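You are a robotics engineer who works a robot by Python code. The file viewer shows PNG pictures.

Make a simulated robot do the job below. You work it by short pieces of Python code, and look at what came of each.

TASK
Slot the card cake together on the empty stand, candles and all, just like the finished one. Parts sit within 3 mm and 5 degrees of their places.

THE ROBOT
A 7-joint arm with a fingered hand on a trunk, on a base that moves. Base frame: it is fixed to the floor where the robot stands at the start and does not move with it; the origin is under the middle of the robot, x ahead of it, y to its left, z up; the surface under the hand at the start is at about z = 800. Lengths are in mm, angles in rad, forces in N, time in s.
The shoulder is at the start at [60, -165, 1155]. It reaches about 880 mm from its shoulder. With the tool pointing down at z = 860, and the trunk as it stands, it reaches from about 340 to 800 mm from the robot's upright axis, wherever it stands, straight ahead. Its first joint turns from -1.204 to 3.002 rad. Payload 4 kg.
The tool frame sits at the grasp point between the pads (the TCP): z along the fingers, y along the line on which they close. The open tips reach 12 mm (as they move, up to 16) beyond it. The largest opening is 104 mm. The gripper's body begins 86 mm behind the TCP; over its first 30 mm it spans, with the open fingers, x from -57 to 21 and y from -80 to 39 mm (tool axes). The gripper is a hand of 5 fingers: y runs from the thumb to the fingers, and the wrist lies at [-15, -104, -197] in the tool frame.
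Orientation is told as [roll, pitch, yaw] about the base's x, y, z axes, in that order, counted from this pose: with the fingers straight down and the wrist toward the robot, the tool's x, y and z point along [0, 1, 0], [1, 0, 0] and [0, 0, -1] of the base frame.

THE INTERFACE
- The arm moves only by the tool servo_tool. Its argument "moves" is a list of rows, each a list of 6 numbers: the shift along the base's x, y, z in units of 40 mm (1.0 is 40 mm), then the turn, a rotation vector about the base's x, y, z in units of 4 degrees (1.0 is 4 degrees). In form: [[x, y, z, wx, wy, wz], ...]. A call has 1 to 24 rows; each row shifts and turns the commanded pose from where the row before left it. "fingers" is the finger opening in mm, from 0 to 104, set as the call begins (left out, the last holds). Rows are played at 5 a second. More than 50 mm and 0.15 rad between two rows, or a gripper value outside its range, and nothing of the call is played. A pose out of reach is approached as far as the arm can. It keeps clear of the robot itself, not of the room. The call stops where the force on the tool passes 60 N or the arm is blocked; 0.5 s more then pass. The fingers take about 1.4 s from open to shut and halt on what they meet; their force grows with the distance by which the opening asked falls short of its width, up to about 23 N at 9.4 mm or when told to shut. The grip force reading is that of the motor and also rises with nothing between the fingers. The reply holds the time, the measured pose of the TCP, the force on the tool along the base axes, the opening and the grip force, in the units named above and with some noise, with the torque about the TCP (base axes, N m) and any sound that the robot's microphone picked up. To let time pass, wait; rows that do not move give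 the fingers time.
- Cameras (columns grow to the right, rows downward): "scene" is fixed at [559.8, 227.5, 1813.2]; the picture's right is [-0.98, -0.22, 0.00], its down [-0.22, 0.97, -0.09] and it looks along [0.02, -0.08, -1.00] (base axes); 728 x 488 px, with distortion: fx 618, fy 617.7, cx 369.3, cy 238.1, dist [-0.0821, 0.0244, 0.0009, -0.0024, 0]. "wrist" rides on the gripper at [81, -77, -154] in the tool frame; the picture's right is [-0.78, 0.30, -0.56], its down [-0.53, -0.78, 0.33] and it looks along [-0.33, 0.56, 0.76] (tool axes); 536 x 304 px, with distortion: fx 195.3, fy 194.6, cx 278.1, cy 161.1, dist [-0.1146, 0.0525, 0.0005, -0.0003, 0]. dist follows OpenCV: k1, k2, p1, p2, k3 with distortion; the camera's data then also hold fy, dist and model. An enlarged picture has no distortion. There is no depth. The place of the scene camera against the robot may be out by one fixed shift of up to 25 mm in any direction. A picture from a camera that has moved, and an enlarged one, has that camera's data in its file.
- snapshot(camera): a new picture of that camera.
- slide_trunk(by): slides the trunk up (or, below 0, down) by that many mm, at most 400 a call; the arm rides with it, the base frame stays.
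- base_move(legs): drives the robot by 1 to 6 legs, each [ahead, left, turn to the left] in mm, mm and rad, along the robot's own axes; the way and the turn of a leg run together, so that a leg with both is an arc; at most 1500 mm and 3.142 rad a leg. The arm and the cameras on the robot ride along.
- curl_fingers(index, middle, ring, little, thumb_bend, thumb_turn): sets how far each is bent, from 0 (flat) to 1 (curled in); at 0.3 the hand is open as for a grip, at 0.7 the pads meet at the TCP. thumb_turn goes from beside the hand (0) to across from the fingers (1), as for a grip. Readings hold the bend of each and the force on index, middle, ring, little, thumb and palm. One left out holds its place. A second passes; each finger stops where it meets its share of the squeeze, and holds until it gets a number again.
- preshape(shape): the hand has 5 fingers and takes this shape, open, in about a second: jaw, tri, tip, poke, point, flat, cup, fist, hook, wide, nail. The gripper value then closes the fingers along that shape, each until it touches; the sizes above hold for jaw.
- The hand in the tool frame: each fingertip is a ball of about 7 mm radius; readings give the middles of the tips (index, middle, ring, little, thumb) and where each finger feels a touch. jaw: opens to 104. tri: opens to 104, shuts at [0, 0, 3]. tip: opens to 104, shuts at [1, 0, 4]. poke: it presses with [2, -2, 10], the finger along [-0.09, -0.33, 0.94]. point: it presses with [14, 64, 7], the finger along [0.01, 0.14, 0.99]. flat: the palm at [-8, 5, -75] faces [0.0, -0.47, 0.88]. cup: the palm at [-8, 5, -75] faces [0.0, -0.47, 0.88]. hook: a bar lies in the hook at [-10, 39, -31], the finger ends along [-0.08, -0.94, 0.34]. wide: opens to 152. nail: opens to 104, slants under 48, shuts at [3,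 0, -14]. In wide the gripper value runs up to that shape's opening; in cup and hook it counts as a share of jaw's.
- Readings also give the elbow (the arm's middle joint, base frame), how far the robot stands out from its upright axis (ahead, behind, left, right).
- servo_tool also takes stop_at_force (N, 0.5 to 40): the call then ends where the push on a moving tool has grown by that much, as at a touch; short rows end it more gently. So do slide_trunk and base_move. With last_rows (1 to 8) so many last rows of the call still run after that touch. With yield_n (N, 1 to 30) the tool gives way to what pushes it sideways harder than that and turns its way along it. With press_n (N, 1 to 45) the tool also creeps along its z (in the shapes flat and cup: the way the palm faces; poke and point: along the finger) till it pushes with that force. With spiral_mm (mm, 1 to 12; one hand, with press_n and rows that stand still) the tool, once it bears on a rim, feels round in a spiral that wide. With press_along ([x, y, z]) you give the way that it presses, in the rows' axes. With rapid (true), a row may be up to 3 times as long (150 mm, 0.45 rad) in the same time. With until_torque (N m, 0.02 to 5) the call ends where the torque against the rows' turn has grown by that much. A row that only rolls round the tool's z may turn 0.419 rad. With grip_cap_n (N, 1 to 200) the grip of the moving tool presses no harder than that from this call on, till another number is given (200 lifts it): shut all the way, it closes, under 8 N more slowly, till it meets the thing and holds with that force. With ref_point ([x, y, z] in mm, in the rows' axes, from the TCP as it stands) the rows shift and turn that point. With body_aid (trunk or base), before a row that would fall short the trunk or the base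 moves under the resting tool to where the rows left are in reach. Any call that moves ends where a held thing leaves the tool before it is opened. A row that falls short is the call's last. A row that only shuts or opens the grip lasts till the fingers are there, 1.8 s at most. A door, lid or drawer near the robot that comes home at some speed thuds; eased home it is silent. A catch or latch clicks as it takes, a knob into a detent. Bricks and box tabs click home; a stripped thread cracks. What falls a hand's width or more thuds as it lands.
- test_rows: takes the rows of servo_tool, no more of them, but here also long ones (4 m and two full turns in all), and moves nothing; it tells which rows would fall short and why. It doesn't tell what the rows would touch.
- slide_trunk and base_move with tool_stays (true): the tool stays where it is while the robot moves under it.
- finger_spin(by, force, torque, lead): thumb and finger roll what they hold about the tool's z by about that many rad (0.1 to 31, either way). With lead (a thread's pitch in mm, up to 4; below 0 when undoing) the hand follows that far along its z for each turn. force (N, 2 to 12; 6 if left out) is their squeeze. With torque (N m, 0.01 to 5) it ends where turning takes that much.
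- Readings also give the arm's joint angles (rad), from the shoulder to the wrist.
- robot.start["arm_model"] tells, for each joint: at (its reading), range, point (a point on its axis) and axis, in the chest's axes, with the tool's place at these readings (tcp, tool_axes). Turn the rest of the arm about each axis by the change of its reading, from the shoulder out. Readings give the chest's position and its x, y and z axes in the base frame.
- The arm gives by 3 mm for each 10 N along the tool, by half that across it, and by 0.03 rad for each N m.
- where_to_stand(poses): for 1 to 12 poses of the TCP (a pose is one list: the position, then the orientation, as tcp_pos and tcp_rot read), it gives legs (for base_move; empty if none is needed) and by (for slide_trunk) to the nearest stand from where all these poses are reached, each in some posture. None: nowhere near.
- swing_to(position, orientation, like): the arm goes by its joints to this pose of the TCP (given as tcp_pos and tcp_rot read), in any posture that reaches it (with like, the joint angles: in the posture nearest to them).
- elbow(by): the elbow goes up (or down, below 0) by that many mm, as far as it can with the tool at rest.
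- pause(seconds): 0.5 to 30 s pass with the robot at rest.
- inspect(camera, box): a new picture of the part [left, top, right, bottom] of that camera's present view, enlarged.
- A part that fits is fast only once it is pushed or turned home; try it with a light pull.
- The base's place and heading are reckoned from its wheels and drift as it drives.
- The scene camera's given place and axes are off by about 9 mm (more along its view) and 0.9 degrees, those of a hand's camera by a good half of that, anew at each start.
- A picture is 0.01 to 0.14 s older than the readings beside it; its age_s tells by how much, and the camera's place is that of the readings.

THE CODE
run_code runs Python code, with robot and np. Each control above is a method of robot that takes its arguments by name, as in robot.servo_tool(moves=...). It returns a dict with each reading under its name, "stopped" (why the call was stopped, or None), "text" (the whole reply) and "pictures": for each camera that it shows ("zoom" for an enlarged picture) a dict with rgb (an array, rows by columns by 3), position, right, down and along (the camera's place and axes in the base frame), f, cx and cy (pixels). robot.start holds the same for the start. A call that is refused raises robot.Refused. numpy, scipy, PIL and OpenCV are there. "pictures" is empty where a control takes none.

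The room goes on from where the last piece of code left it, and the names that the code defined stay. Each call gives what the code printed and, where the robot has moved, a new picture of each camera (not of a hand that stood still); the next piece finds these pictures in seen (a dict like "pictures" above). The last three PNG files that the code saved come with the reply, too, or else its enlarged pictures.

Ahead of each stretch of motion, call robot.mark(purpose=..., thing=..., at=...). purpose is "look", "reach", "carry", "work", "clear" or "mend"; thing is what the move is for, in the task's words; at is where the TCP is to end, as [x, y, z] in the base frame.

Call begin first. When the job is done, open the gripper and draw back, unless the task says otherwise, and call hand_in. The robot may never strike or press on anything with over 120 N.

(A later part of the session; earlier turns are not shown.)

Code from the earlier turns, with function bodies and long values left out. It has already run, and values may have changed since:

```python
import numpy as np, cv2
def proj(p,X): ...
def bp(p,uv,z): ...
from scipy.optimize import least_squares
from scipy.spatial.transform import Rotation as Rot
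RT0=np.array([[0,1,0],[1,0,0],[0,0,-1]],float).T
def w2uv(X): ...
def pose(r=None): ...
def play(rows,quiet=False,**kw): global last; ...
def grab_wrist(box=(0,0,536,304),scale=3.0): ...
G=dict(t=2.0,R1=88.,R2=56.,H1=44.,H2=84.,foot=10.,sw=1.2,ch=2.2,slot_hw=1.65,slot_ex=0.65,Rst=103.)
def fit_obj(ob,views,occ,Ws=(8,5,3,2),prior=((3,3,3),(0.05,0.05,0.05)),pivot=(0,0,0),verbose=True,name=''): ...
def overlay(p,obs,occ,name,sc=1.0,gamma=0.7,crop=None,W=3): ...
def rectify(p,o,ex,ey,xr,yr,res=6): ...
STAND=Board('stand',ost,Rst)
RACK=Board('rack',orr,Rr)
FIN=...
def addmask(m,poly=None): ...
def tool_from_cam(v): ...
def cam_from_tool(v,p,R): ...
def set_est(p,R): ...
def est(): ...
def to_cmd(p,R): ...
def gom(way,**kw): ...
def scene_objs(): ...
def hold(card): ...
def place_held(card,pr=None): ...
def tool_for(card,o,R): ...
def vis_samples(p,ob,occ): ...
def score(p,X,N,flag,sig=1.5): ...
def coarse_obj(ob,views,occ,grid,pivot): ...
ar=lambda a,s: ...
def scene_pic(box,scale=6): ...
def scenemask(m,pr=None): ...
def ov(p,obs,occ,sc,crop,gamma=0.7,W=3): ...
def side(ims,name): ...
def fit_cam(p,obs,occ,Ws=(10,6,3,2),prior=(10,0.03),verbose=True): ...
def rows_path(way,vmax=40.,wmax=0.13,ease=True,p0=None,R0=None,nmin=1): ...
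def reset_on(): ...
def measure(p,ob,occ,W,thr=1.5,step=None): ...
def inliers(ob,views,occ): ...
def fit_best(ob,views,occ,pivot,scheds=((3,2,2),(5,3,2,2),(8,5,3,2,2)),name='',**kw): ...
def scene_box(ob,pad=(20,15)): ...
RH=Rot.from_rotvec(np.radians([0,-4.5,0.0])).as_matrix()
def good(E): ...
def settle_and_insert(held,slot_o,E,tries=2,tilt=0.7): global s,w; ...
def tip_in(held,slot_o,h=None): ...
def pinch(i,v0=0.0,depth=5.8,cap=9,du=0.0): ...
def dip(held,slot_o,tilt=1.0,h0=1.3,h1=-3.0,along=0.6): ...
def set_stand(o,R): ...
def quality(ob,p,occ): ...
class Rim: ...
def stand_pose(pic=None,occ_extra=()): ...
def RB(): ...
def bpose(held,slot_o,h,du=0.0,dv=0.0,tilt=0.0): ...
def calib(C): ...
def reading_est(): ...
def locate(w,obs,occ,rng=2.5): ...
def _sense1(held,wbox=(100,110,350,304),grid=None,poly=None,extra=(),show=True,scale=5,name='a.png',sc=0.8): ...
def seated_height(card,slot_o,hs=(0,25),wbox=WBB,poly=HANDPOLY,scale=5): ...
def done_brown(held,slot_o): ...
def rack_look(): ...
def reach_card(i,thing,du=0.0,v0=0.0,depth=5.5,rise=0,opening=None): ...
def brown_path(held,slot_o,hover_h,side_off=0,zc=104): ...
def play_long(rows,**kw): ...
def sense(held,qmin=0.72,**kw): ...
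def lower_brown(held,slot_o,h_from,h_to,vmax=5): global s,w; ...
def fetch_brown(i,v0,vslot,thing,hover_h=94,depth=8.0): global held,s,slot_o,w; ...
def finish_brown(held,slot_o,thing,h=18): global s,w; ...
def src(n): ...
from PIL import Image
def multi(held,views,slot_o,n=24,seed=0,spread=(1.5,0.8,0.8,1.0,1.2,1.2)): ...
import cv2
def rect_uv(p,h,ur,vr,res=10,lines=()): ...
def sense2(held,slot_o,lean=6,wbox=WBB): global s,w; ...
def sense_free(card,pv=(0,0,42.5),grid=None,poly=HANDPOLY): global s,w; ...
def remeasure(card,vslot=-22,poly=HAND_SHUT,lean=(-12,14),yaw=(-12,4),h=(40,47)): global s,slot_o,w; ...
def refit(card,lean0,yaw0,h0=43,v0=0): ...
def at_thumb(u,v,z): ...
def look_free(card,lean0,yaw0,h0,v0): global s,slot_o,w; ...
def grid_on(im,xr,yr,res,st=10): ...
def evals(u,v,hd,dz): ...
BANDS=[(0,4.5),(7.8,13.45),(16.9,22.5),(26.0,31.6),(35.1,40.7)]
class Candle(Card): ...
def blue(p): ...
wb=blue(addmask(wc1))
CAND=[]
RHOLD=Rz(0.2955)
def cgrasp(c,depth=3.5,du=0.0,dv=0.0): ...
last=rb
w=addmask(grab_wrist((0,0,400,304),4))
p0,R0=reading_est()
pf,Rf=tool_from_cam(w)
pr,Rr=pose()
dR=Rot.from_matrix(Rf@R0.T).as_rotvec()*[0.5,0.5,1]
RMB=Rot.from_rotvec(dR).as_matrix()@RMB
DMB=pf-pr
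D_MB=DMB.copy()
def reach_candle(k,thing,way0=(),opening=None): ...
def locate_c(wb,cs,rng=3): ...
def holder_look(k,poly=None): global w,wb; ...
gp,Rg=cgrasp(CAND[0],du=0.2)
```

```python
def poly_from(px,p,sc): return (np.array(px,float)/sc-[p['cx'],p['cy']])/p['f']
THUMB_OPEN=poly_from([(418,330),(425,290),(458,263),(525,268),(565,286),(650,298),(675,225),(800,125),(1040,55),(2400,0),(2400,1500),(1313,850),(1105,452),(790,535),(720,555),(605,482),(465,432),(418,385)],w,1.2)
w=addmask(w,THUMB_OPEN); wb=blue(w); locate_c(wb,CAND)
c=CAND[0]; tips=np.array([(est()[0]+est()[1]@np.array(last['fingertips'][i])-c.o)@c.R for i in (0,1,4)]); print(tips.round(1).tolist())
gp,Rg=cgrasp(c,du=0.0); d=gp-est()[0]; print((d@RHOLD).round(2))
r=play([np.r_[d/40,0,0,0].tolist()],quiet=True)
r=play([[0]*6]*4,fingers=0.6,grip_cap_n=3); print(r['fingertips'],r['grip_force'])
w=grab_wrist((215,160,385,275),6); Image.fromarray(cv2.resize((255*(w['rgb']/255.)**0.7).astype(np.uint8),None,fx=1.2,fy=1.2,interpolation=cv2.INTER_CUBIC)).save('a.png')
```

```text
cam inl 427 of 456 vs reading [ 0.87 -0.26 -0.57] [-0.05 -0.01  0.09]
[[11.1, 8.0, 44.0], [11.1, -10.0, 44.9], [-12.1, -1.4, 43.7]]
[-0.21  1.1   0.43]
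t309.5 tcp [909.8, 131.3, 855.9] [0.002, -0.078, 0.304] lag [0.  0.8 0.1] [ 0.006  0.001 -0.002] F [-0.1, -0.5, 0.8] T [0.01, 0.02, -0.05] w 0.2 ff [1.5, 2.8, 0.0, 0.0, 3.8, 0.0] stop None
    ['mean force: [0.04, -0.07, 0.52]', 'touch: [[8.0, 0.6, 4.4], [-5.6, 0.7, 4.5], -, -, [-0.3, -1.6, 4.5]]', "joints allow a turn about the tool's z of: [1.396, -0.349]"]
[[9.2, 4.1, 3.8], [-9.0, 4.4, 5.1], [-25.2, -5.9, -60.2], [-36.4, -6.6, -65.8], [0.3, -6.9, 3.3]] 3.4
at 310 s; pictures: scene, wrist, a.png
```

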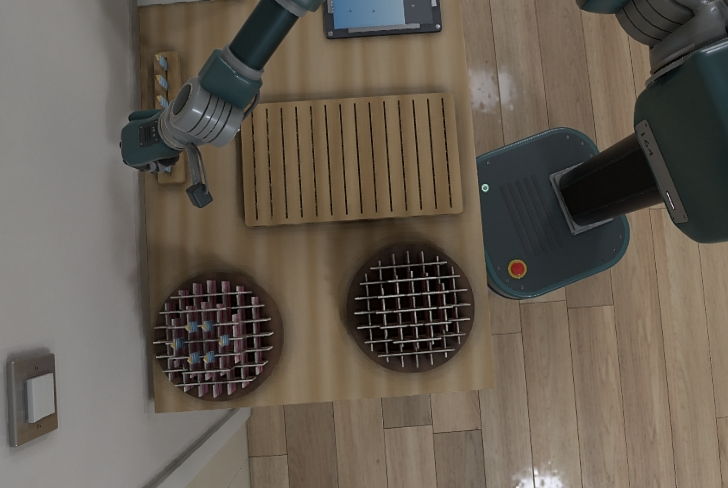

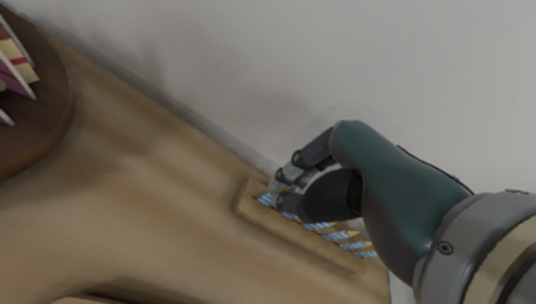

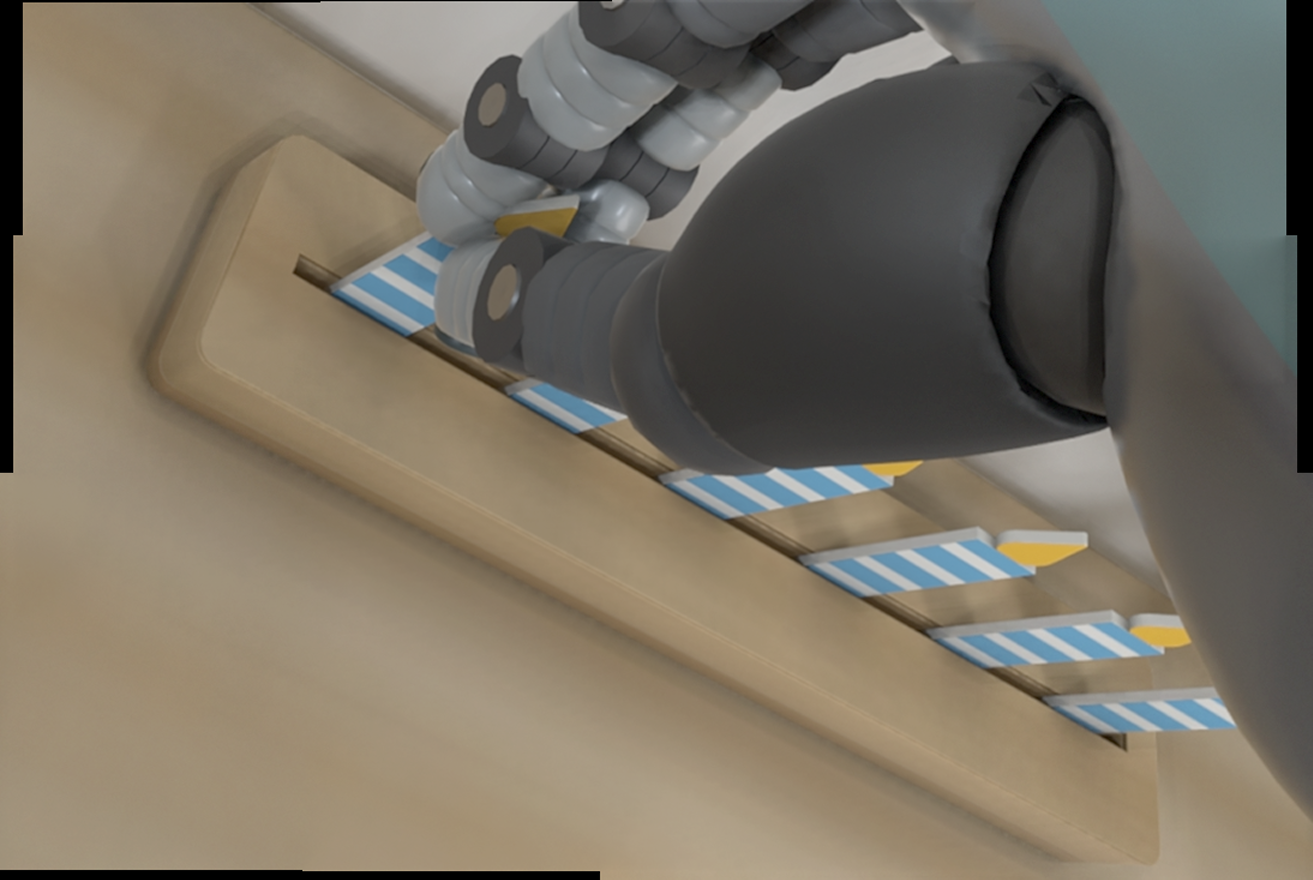

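```python
THUMB_SHUT=poly_from([(412,195),(440,140),(470,60),(580,0),(2400,0),(2400,1500),(1313,850),(1105,440),(930,462),(760,478),(700,478),(618,420),(475,365),(432,335),(430,280),(436,250),(420,232)],w,1.2)
w=addmask(w,THUMB_SHUT); wb=blue(w); locate_c(wb,CAND)
held=CAND[0]; hold(held); held.zmin=None
NOTCH=[(33,0),(11,22),(11,-22),(-11,22),(-11,-22),(-33,0)]
def cslot(k): return STAND.o+STAND.R@[NOTCH[k][0],NOTCH[k][1],69.0]
robot.mark(purpose='carry',thing='first candle',at=(tool_for(held,cslot(0)+[0,0,5],STAND.R)[0]-D_MB).tolist())
r=play([[0,0,k/40,0,0,0] for k in (2.5,5,7,7)]); print(r['fingertips'])
w=addmask(grab_wrist((215,160,385,275),6),THUMB_SHUT); wb=blue(w); locate_c(wb,CAND[1:]); place_held(held)
def fit_held(wb,grid=True,verbose=True):
    pv=(est()[0]+est()[1]@[0,0,4.0]-held.o)@held.R
    if grid: d=coarse_obj(held,[wb],[],[ar(0.5,0.5),ar(1,0.5),[0],ar(6,0.75),ar(9,0.75),ar(8,4)],pv); print(d[0].round(1))
    fit_obj(held,[wb],[],Ws=(4,3,2),pivot=pv,prior=((0.4,0.7,0.5),(0.08,0.08,0.1)),name='held')
    hold(held); print(' in hand: tcp in candle',((est()[0]-held.o)@held.R).round(2),'rot',np.degrees(Rot.from_matrix(RT0@held.hR).as_rotvec()).round(2))
fit_held(wb)
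overlay(wb,CAND,[],'a.png',1.2,crop=(100,50,900,600))
Image.fromarray(grid_on(rectify(w,held.o-held.R[:,0],-held.R[:,1],held.R[:,2],(-14,14),(-8,40),20),(-14,14),(-8,40),20,4)).save('b.png')
```

```text
cam inl 470 of 551 vs reading [ 0.3  -0.7   0.38] [-0.07  0.01  0.1 ]
t310.7 tcp [909.4, 129.7, 879.0] [0.001, -0.078, 0.304] lag [-0.4 -0.8  1.7] [ 0.005  0.001 -0.002] F [-1.2, -0.5, -0.6] T [0.02, -0.01, -0.03] w 0.2 ff [2.9, 0.4, 0.0, 0.0, 3.2, 0.1] stop None
    ['touch: [[9.1, 1.8, 4.2], [-2.9, 0.9, 2.5], -, -, [0.4, -0.5, 4.0]]', "joints allow a turn about the tool's z of: [1.396, -0.349]"]
[[8.9, 5.1, 3.9], [-8.6, 0.5, 3.0], [-25.2, -5.9, -60.2], [-36.4, -6.6, -65.8], [0.5, -6.0, 3.7]]
cam inl 129 of 600 vs reading [ 0.27  1.55 -1.91] [ 0.07  0.01 -0.06]
[ 0.5  1.   0.   3.  -1.5  4. ]
held inl ['83/83'] d [ 1.13  2.78 -0.01] [-5.8   2.27 -0.91]
 in hand: tcp in candle [-2.17 -4.36 47.73] rot [-2.88  5.11  3.19]
at 312 s; pictures: scene, wrist, a.png, b.png
```

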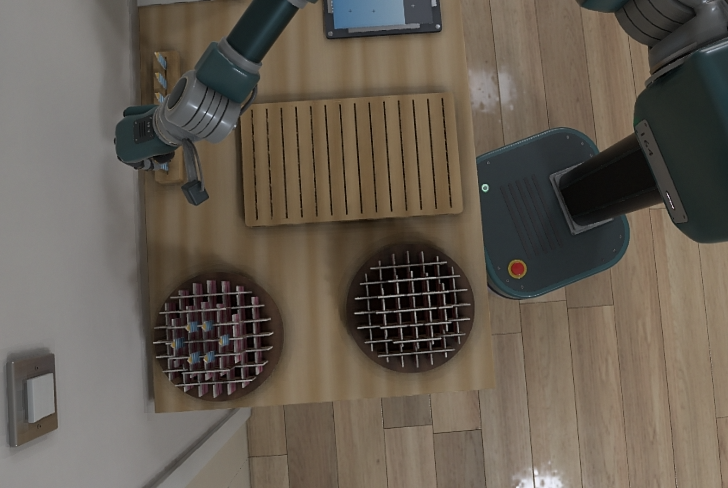

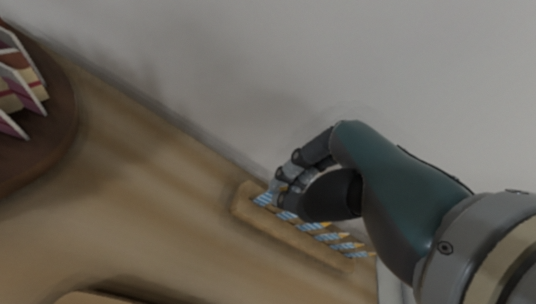

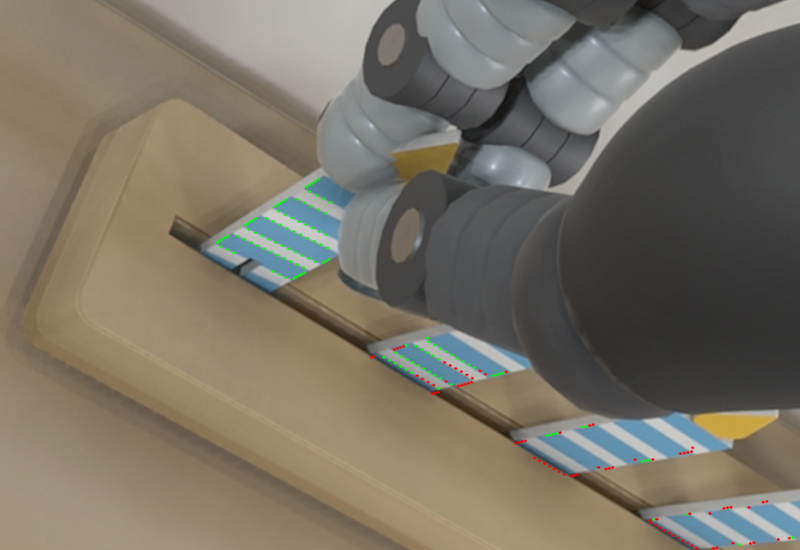

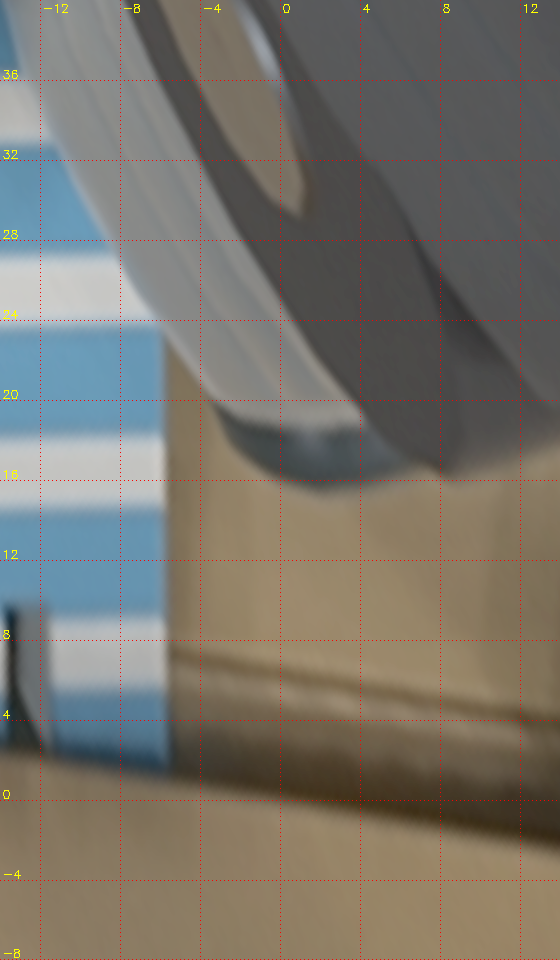

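```python
set_est(*reading_est()); cam_from_tool(w,*est())
s=scene_pic([125,40,205,195])
ims=[]
for p_ in (s,):
    im=np.ascontiguousarray((255*(p_['rgb']/255.)**0.7).astype(np.uint8))
    for c in CAND[1:]:
        for y in (-7,7):
            for z in (11,48): cv2.circle(im,tuple(proj(p_,c.o+c.R@[-1,y,z]).round().astype(int).tolist()),2,(255,0,0),-1)
    ims.append(im)
im=np.ascontiguousarray((255*(w['rgb']/255.)**0.7).astype(np.uint8))
for c in CAND[1:]:
    for y in (-7,7):
        for z in (11,48): cv2.circle(im,tuple(proj(w,c.o+c.R@[-1,y,z]).round().astype(int).tolist()),2,(255,0,0),-1)
side(ims+[im],'a.png')
```

```text
at 312 s; pictures: a.png
```

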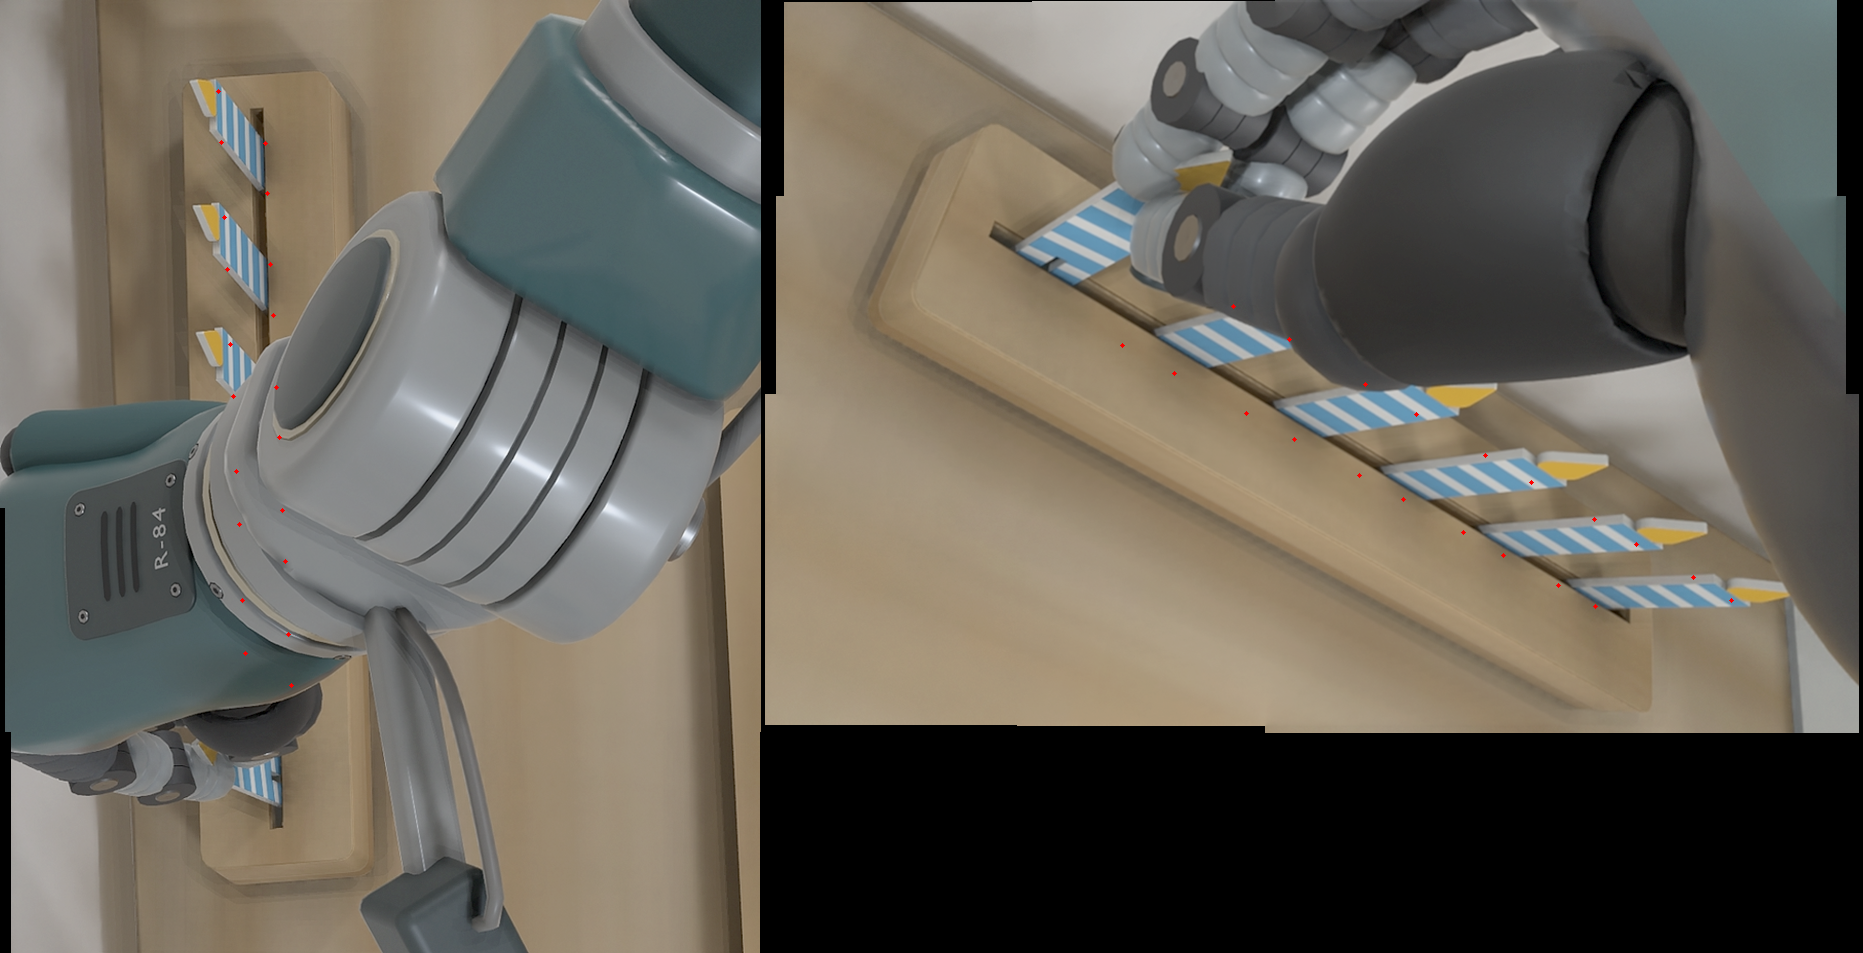

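```python
robot.mark(purpose='mend',thing='candle holder',at=(pose()[0]-[0,0,21]).tolist())
r=play([[0,0,-k/40,0,0,0] for k in (2,3,3,3,2,2,2,2,2)],stop_at_force=3)
r=play([[0]*6]*3,fingers=8.5); print(r['fingertips'])
set_est(*reading_est())
w=addmask(grab_wrist((215,160,385,275),6),THUMB_OPEN); cam_from_tool(w,*est()); s=scene_pic([125,40,205,195])
CAND[0].o=CAND[1].o+(CAND[1].o-CAND[2].o); CAND[0].R=RHOLD.copy(); CAND[0].zmin=821.5
ims=[]
for p_ in (s,w):
    im=np.ascontiguousarray((255*(p_['rgb']/255.)**0.7).astype(np.uint8))
    for c in CAND:
        for y in (-7,7):
            for z in (11,48): cv2.circle(im,tuple(proj(p_,c.o+c.R@[-1,y,z]).round().astype(int).tolist()),2,(255,0,0),-1)
    ims.append(im)
side(ims,'a.png')
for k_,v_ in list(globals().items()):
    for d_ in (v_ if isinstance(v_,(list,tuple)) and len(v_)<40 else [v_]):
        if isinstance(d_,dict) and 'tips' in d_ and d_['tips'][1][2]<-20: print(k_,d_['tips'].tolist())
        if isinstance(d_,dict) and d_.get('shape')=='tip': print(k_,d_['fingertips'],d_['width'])
```

```text
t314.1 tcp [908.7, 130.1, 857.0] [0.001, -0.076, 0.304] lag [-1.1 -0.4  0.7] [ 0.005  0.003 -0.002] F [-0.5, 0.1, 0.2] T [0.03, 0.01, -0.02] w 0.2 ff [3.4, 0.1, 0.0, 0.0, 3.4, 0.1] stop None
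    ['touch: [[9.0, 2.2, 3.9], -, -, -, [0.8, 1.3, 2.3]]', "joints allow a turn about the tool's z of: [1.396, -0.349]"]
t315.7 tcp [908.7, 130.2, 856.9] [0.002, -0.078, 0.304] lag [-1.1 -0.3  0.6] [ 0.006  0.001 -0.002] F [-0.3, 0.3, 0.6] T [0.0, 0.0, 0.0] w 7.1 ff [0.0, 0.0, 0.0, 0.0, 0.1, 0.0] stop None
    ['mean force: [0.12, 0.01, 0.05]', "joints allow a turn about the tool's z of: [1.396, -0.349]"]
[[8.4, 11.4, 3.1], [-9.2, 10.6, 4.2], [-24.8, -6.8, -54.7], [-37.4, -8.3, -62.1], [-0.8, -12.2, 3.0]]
at 316 s; pictures: scene, wrist, a.png
```

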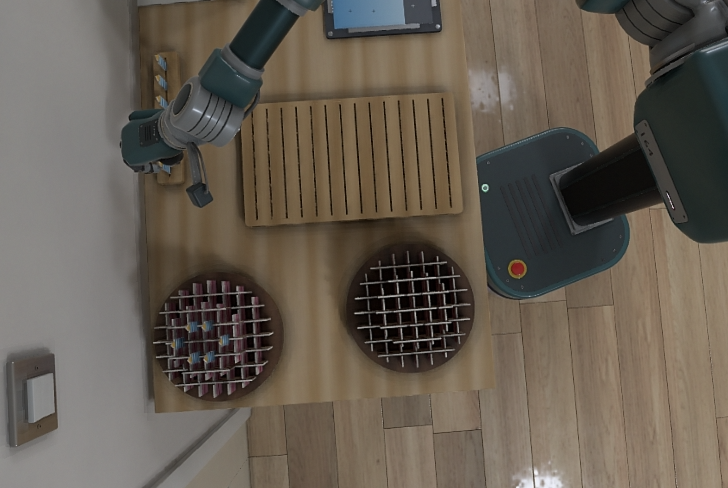

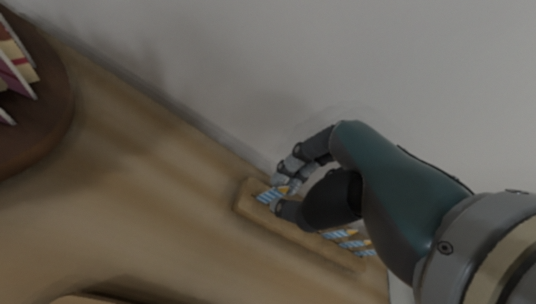

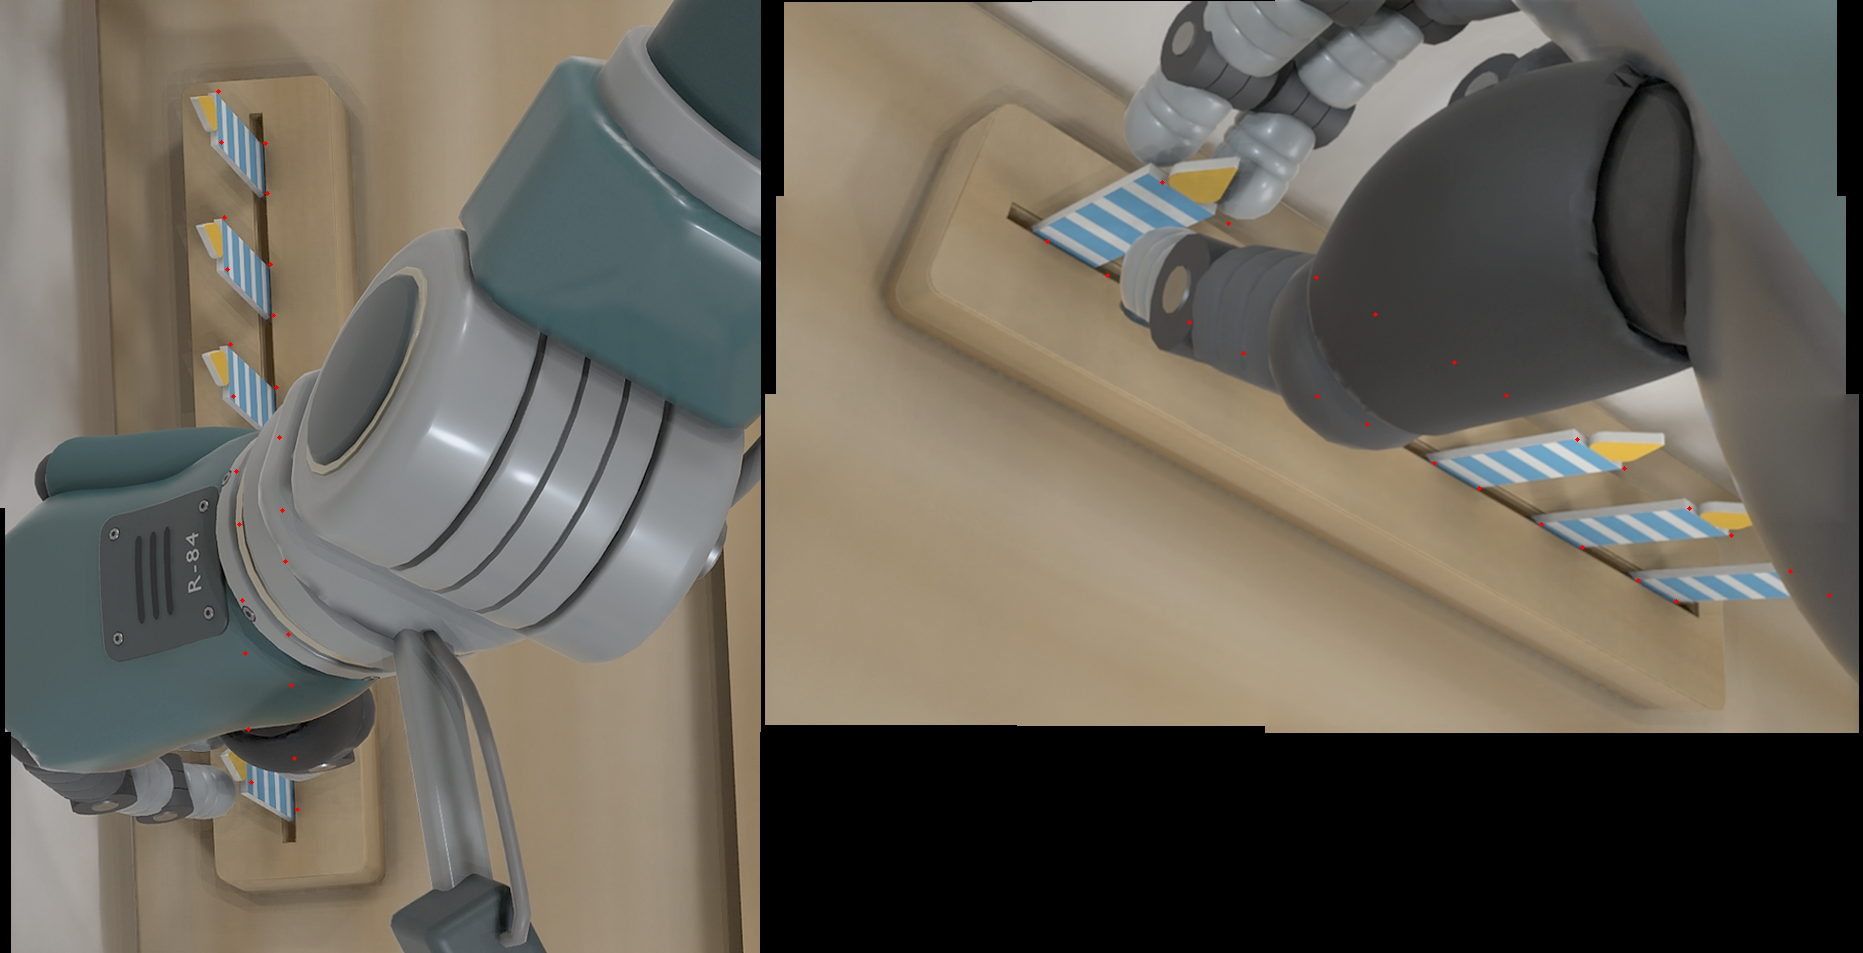

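```python
robot.mark(purpose='reach',thing='first candle',at=(cgrasp(CAND[0])[0]-D_MB).tolist())
p,R=est()
r=gom([(p+[0,0,24],R),(p+RHOLD@[-32,0,38],R)],vmax=22,quiet=True)
r=robot.preshape(shape='tip'); last=r; print(r['fingertips'],r['bend'])
r=play([[0]*6]*1,fingers=8.5); print(r['fingertips'],r['bend'],r['width'])
w=grab_wrist((215,130,385,260),6); Image.fromarray((255*(w['rgb']/255.)**0.7).astype(np.uint8)).save('a.png')
```

```text
[[0.8, 57.8, 2.8], [-9.1, -4.5, -45.0], [-24.8, -6.8, -54.7], [-37.1, -7.9, -61.0], [-0.2, -59.0, 2.3]] [0.32, 0.92, 0.95, 0.96, 0.3, 0.98]
t320.3 tcp [878.6, 120.8, 895.7] [-0.004, -0.077, 0.307] lag [-0.6 -0.4  1.4] [0. 0. 0.] F [-0.9, 0.1, 0.6] T [-0.01, 0.02, -0.02] w 8.6 ff [0.0, 0.0, 0.1, 0.0, 0.1, 0.0] stop None
    ['mean force: [-0.05, -0.03, 0.05]', "joints allow a turn about the tool's z of: [1.745, -0.524]"]
[[1.6, 10.5, 4.0], [-8.7, -3.3, -47.3], [-24.8, -6.8, -54.7], [-36.4, -8.4, -62.2], [-0.3, -11.9, 3.1]] [0.66, 0.93, 0.95, 0.96, 0.66, 1.0] 8.6
at 320 s; pictures: scene, wrist, a.png
```

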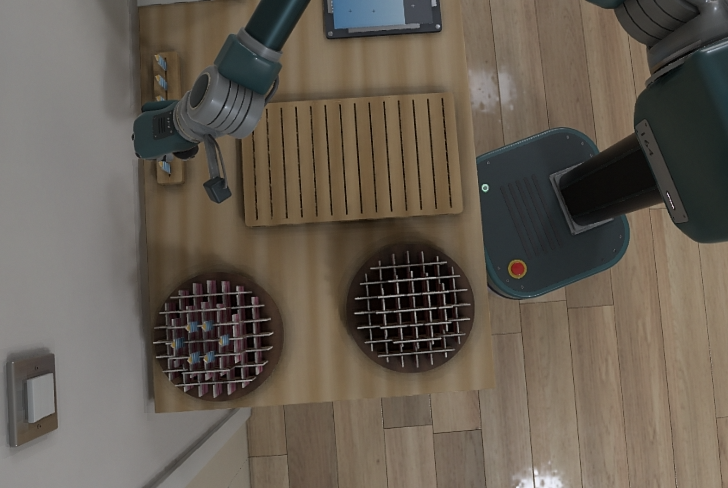

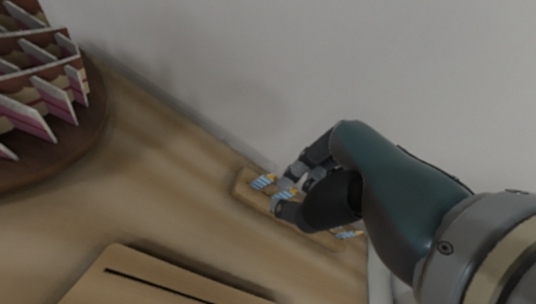

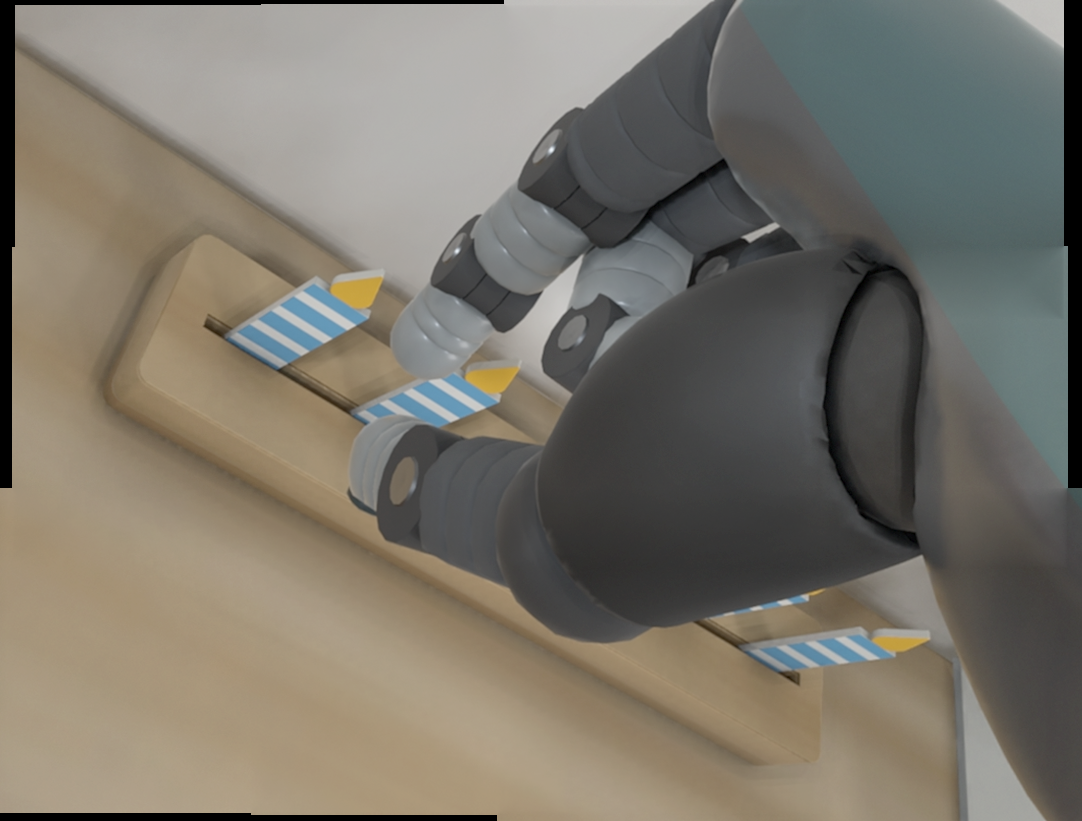

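```python
r=robot.curl_fingers(index=0.672,thumb_bend=0.672); last=r; print(r['text'])
w2=grab_wrist((215,130,385,260),6); Image.fromarray((255*(w2['rgb']/255.)**0.7).astype(np.uint8)).save('a.png')
```

```text
clock: 321.2
tcp_pos: [878.6, 120.8, 895.7]
tcp_rot: [-0.004, -0.077, 0.307]
contact_force: [-0.5, 0.7, 0.4]
mean force: [0.12, -0.25, -0.22]
ft_torque: [-0.02, 0.03, -0.01]
width: 9.0
grip_force: 0.0
shape: fingers
bend: [0.66, 0.93, 0.95, 0.96, 0.66, 1.0]
finger forces: [0.0, 0.0, 0.0, 0.0, 0.1, 0.1]
fingertips: [[2.6, 11.0, 3.9], [-8.7, -3.3, -47.3], [-24.8, -6.8, -54.7], [-36.4, -8.4, -62.2], [-0.3, -11.9, 3.1]]
joint angles: [1.808, 0.747, -2.176, 1.417, -2.084, 0.808, -1.845]
elbow: [628.2, -191.6, 1207.3]
trunk travel left (down, up): [-651.0, 259.0]
robot x, y, heading: [152.3, -53.4, 0.6]
stands out: [737.0, 240.0, 240.0, 467.0]
chest position: [155.8, -52.2, 1156.2]
chest axes: [[0.8275, 0.5615, -0.0031], [-0.5615, 0.8275, 0.0029], [0.0042, -0.0007, 1.0]]
at 321 s; pictures: scene, wrist, a.png
```

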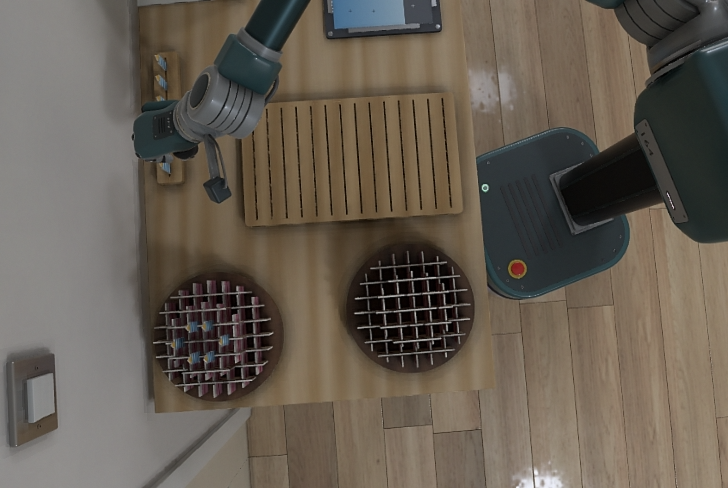

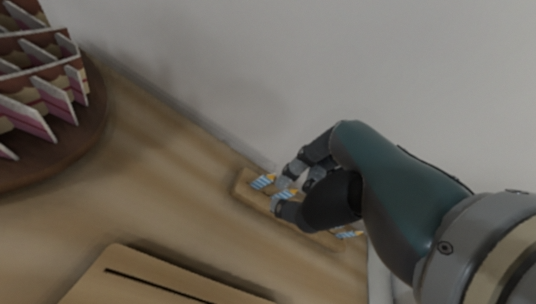

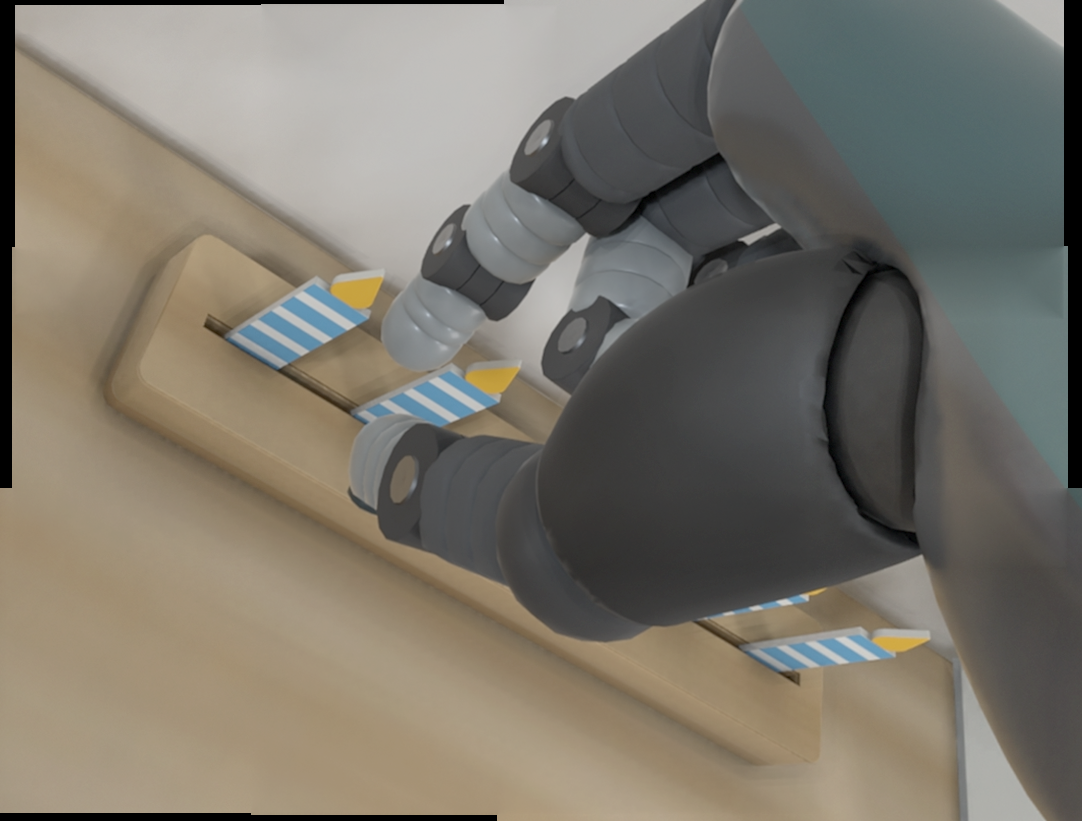

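```python
r=robot.curl_fingers(index=0.678,thumb_bend=0.678,thumb_turn=0.955); last=r; print(r['fingertips'],r['bend'],r['width'])
w3=grab_wrist((215,130,385,260),6)
def tipdraw(p_,tips):
    q=dict(p_); cam_from_tool(q,np.zeros(3),np.eye(3)); im=np.ascontiguousarray((255*(q['rgb']/255.)**0.7).astype(np.uint8))
    for t in tips:
        t=np.array(t,float); d=(t-q['position'])@np.array(q['along']); cv2.circle(im,tuple((proj(q,t)*16).astype(int).tolist()),int(16*7*q['f']/d),(255,0,0),1,cv2.LINE_AA,4)
    return im[230:600,280:640]
side([cv2.resize(tipdraw(a_,[a_['tips'][0],a_['tips'][4]]),None,fx=1.6,fy=1.6,interpolation=cv2.INTER_CUBIC) for a_ in (w,w2,w3)],'a.png')
```

```text
[[4.0, 11.6, 4.3], [-8.7, -3.3, -47.3], [-24.8, -6.8, -54.7], [-36.4, -8.4, -62.2], [4.1, -12.1, 3.3]] [0.67, 0.93, 0.95, 0.96, 0.66, 0.99] 8.5
at 323 s; pictures: scene, wrist, a.png
```

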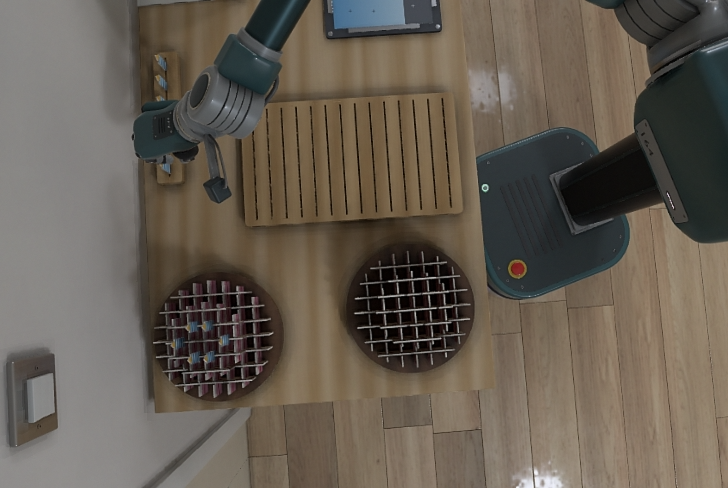

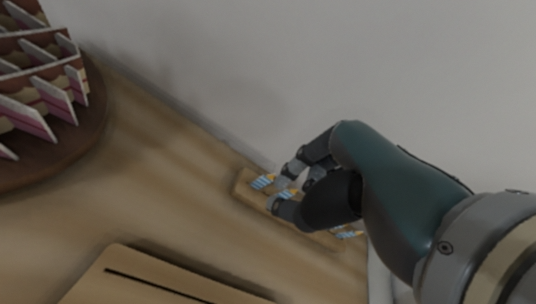

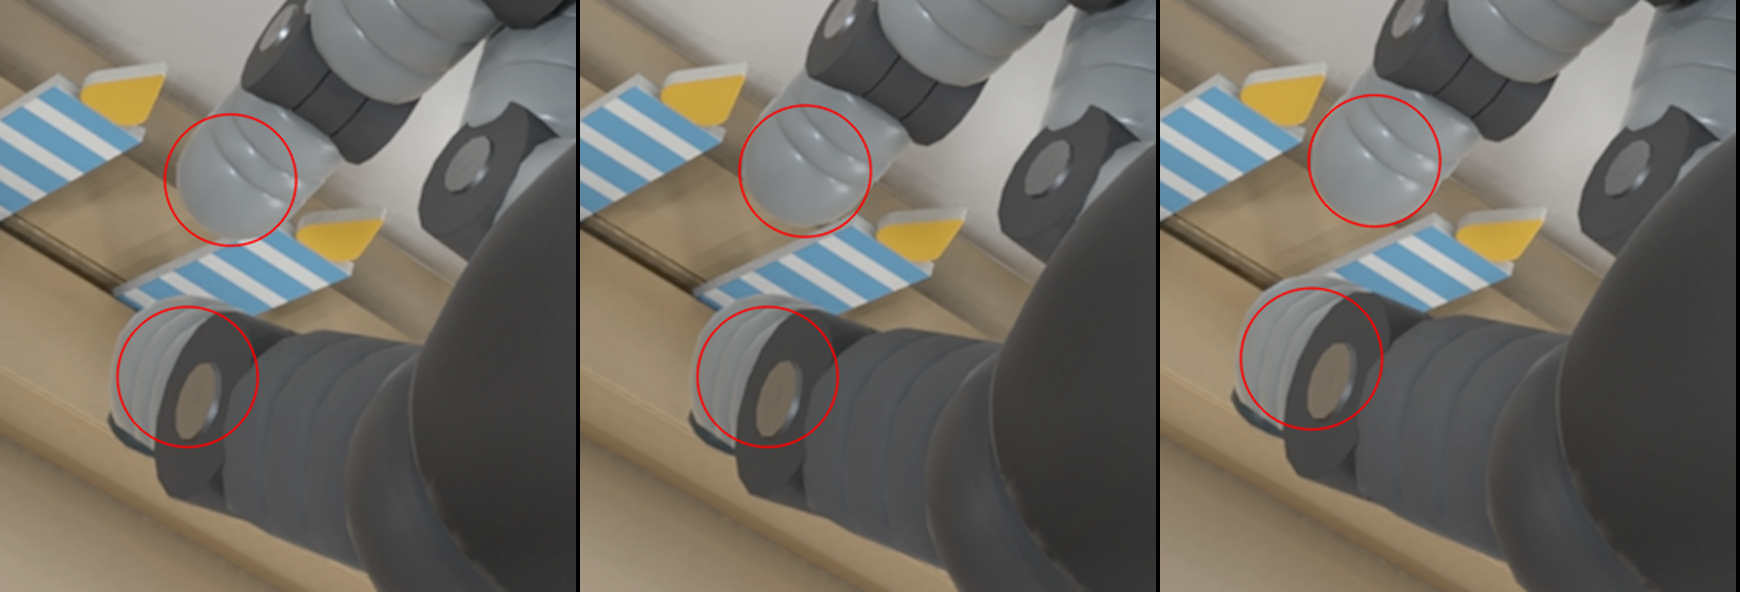

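```python
set_est(*reading_est())
THUMB_T=poly_from([(325,470),(330,420),(365,398),(420,410),(500,420),(530,440),(560,380),(535,340),(575,270),(500,330),(440,372),(375,365),(370,300),(440,190),(540,80),(700,0),(2400,0),(2400,1500),(1080,820),(915,560),(650,635),(590,648),(495,590),(370,540),(330,500)],w3,1.0)
w=addmask(grab_wrist((215,160,385,275),6),THUMB_T); cam_from_tool(w,*est()); wb=blue(w); sb=blue(scenemask(scene_pic([140,40,200,195])))
for k,c in enumerate(CAND):
    coarse_obj(c,[wb,sb],[],[ar(1.6,0.4),ar(4.4 if k==0 else 1.6,0.4),[0],[0],[0],[0]],(0,0,11))
    fit_obj(c,[wb,sb],[],Ws=(3,2,2),pivot=(0,0,11),prior=((2,2,0.1),(0.003,0.02,0.01)),name=str(k))
    print('    top',w2uv(c.o+c.R@[0,0,48]).round(2),'slot',w2uv(c.o+c.R@[0,0,11]).round(2),np.degrees(Rot.from_matrix(RHOLD.T@c.R).as_rotvec()).round(2))
side([ov(sb,CAND,[],0.8,(0,0,720,1000)),ov(wb,CAND,[],1.0,(0,0,1100,800))],'a.png')
```

```text
0 inl ['120/130', '6/8'] d [-0.09  0.25  0.01] [0.49 0.22 0.04]
    top [ 915.89 -147.41  858.01] slot [ 915.75 -147.1   821.01] [0.49 0.22 0.04]
1 inl ['56/66'] d [-0.35  0.17  0.  ] [ 0.01 -0.12 -0.05]
    top [ 916.14 -183.61  858.  ] slot [ 916.22 -183.6   821.  ] [ 0.01 -0.12 -0.05]
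2 inl [] d [0. 0. 0.] [0. 0. 0.]
    top [ 913.68 -219.01  858.  ] slot [ 913.68 -219.01  821.  ] [0. 0. 0.]
3 inl [] d [0. 0. 0.] [0. 0. 0.]
    top [ 913.97 -253.06  858.  ] slot [ 913.97 -253.06  821.  ] [0. 0. 0.]
4 inl ['6/21', '120/120'] d [0.13 0.08 0.01] [-0.   -0.06  0.09]
    top [ 916.73 -285.01  858.01] slot [ 916.77 -285.01  821.01] [-0.   -0.06  0.09]
5 inl ['91/130', '130/130'] d [0.07 0.08 0.1 ] [-0.02 -0.1   0.22]
    top [ 916.92 -319.03  858.1 ] slot [ 916.99 -319.04  821.1 ] [-0.02 -0.1   0.22]
at 323 s; pictures: a.png
```

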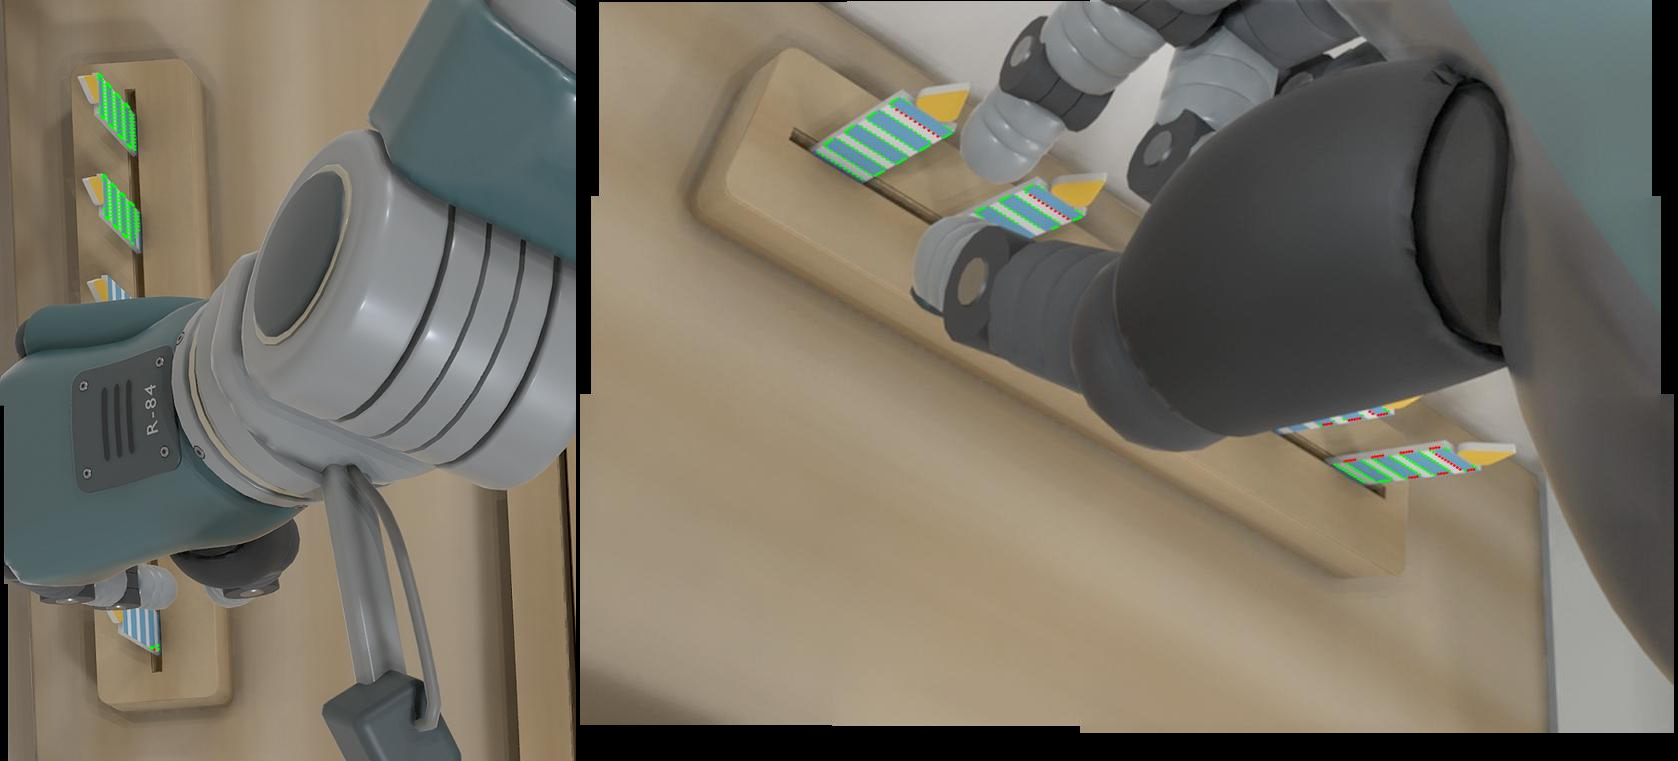

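```python
BANDS[0]=(0,4.2)
for k in (2,3): CAND[k].o=CAND[1].o+(CAND[4].o-CAND[1].o)*(k-1)/3
for c in CAND: t=c.o+c.R@[0,0,30]; c.R=RHOLD.copy(); c.o=np.r_[t[:2],810.0]
PC=np.array([5.2,-0.2,3.8])
def cgrasp(c,depth=2.5,du=0.0,dv=0.0):
    Rg=c.R@RH@RT0; return c.o+c.R@[du,dv,G['chh']-depth]-Rg@PC,Rg
gp,Rg=cgrasp(CAND[0]); print(((gp-est()[0])@RHOLD).round(1))
r=gom([(gp+RHOLD@[-8,0,33],Rg),(gp+[0,0,22],Rg)],vmax=14)
def holder_look(k,poly=None):
    global w,wb
    w=addmask(grab_wrist((215,160,385,275),6),THUMB_T if poly is None else poly); wb=blue(w); locate_c(wb,CAND[k:])
    c=CAND[k]; print('tips in candle',[((est()[0]+est()[1]@np.array(last['fingertips'][i])-c.o)@c.R).round(1).tolist() for i in (0,4)],'q',round(float(quality(c,wb,[])),2))
    overlay(wb,CAND[k:],CAND[k:],'a.png',1.0)
holder_look(0)
r=gom([(gp+[0,0,13],Rg),(gp,Rg)],vmax=5,stop_at_force=2.5)
holder_look(0)
```

```text
[ 34.8  -2.8 -38.2]
t323.7 tcp [914.5, 128.4, 876.3] [-0.005, -0.075, 0.309] lag [ 1.2 -0.3 -1.8] [-0.004  0.002  0.003] F [0.0, 0.0, 0.2] T [-0.03, -0.01, 0.02] w 8.5 ff [0.1, 0.0, 0.0, 0.1, 0.0, 0.1] stop None
    ["joints allow a turn about the tool's z of: [1.396, -0.349]"]
cam inl 548 of 573 vs reading [-0.1  -0.38  0.31] [ 0.04  0.   -0.13]
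tips in candle [[13.4, -2.4, 65.0], [-10.8, -2.2, 64.4]] q 0.99
t325.1 tcp [911.0, 128.7, 858.3] [0.003, -0.077, 0.305] lag [-0.4 -0.6 -0.6] [ 0.001  0.004 -0.   ] F [-0.4, -0.8, 0.7] T [0.0, 0.02, -0.01] w 8.5 ff [0.1, 0.1, 0.1, 0.0, 0.1, 0.1] stop None
    ["joints allow a turn about the tool's z of: [1.396, -0.349]"]
cam inl 457 of 478 vs reading [ 0.56 -0.15 -0.51] [ 0.02  0.02 -0.02]
tips in candle [[10.8, -0.8, 46.2], [-13.4, -0.5, 45.6]] q 0.99
at 325 s; pictures: scene, wrist, a.png
```

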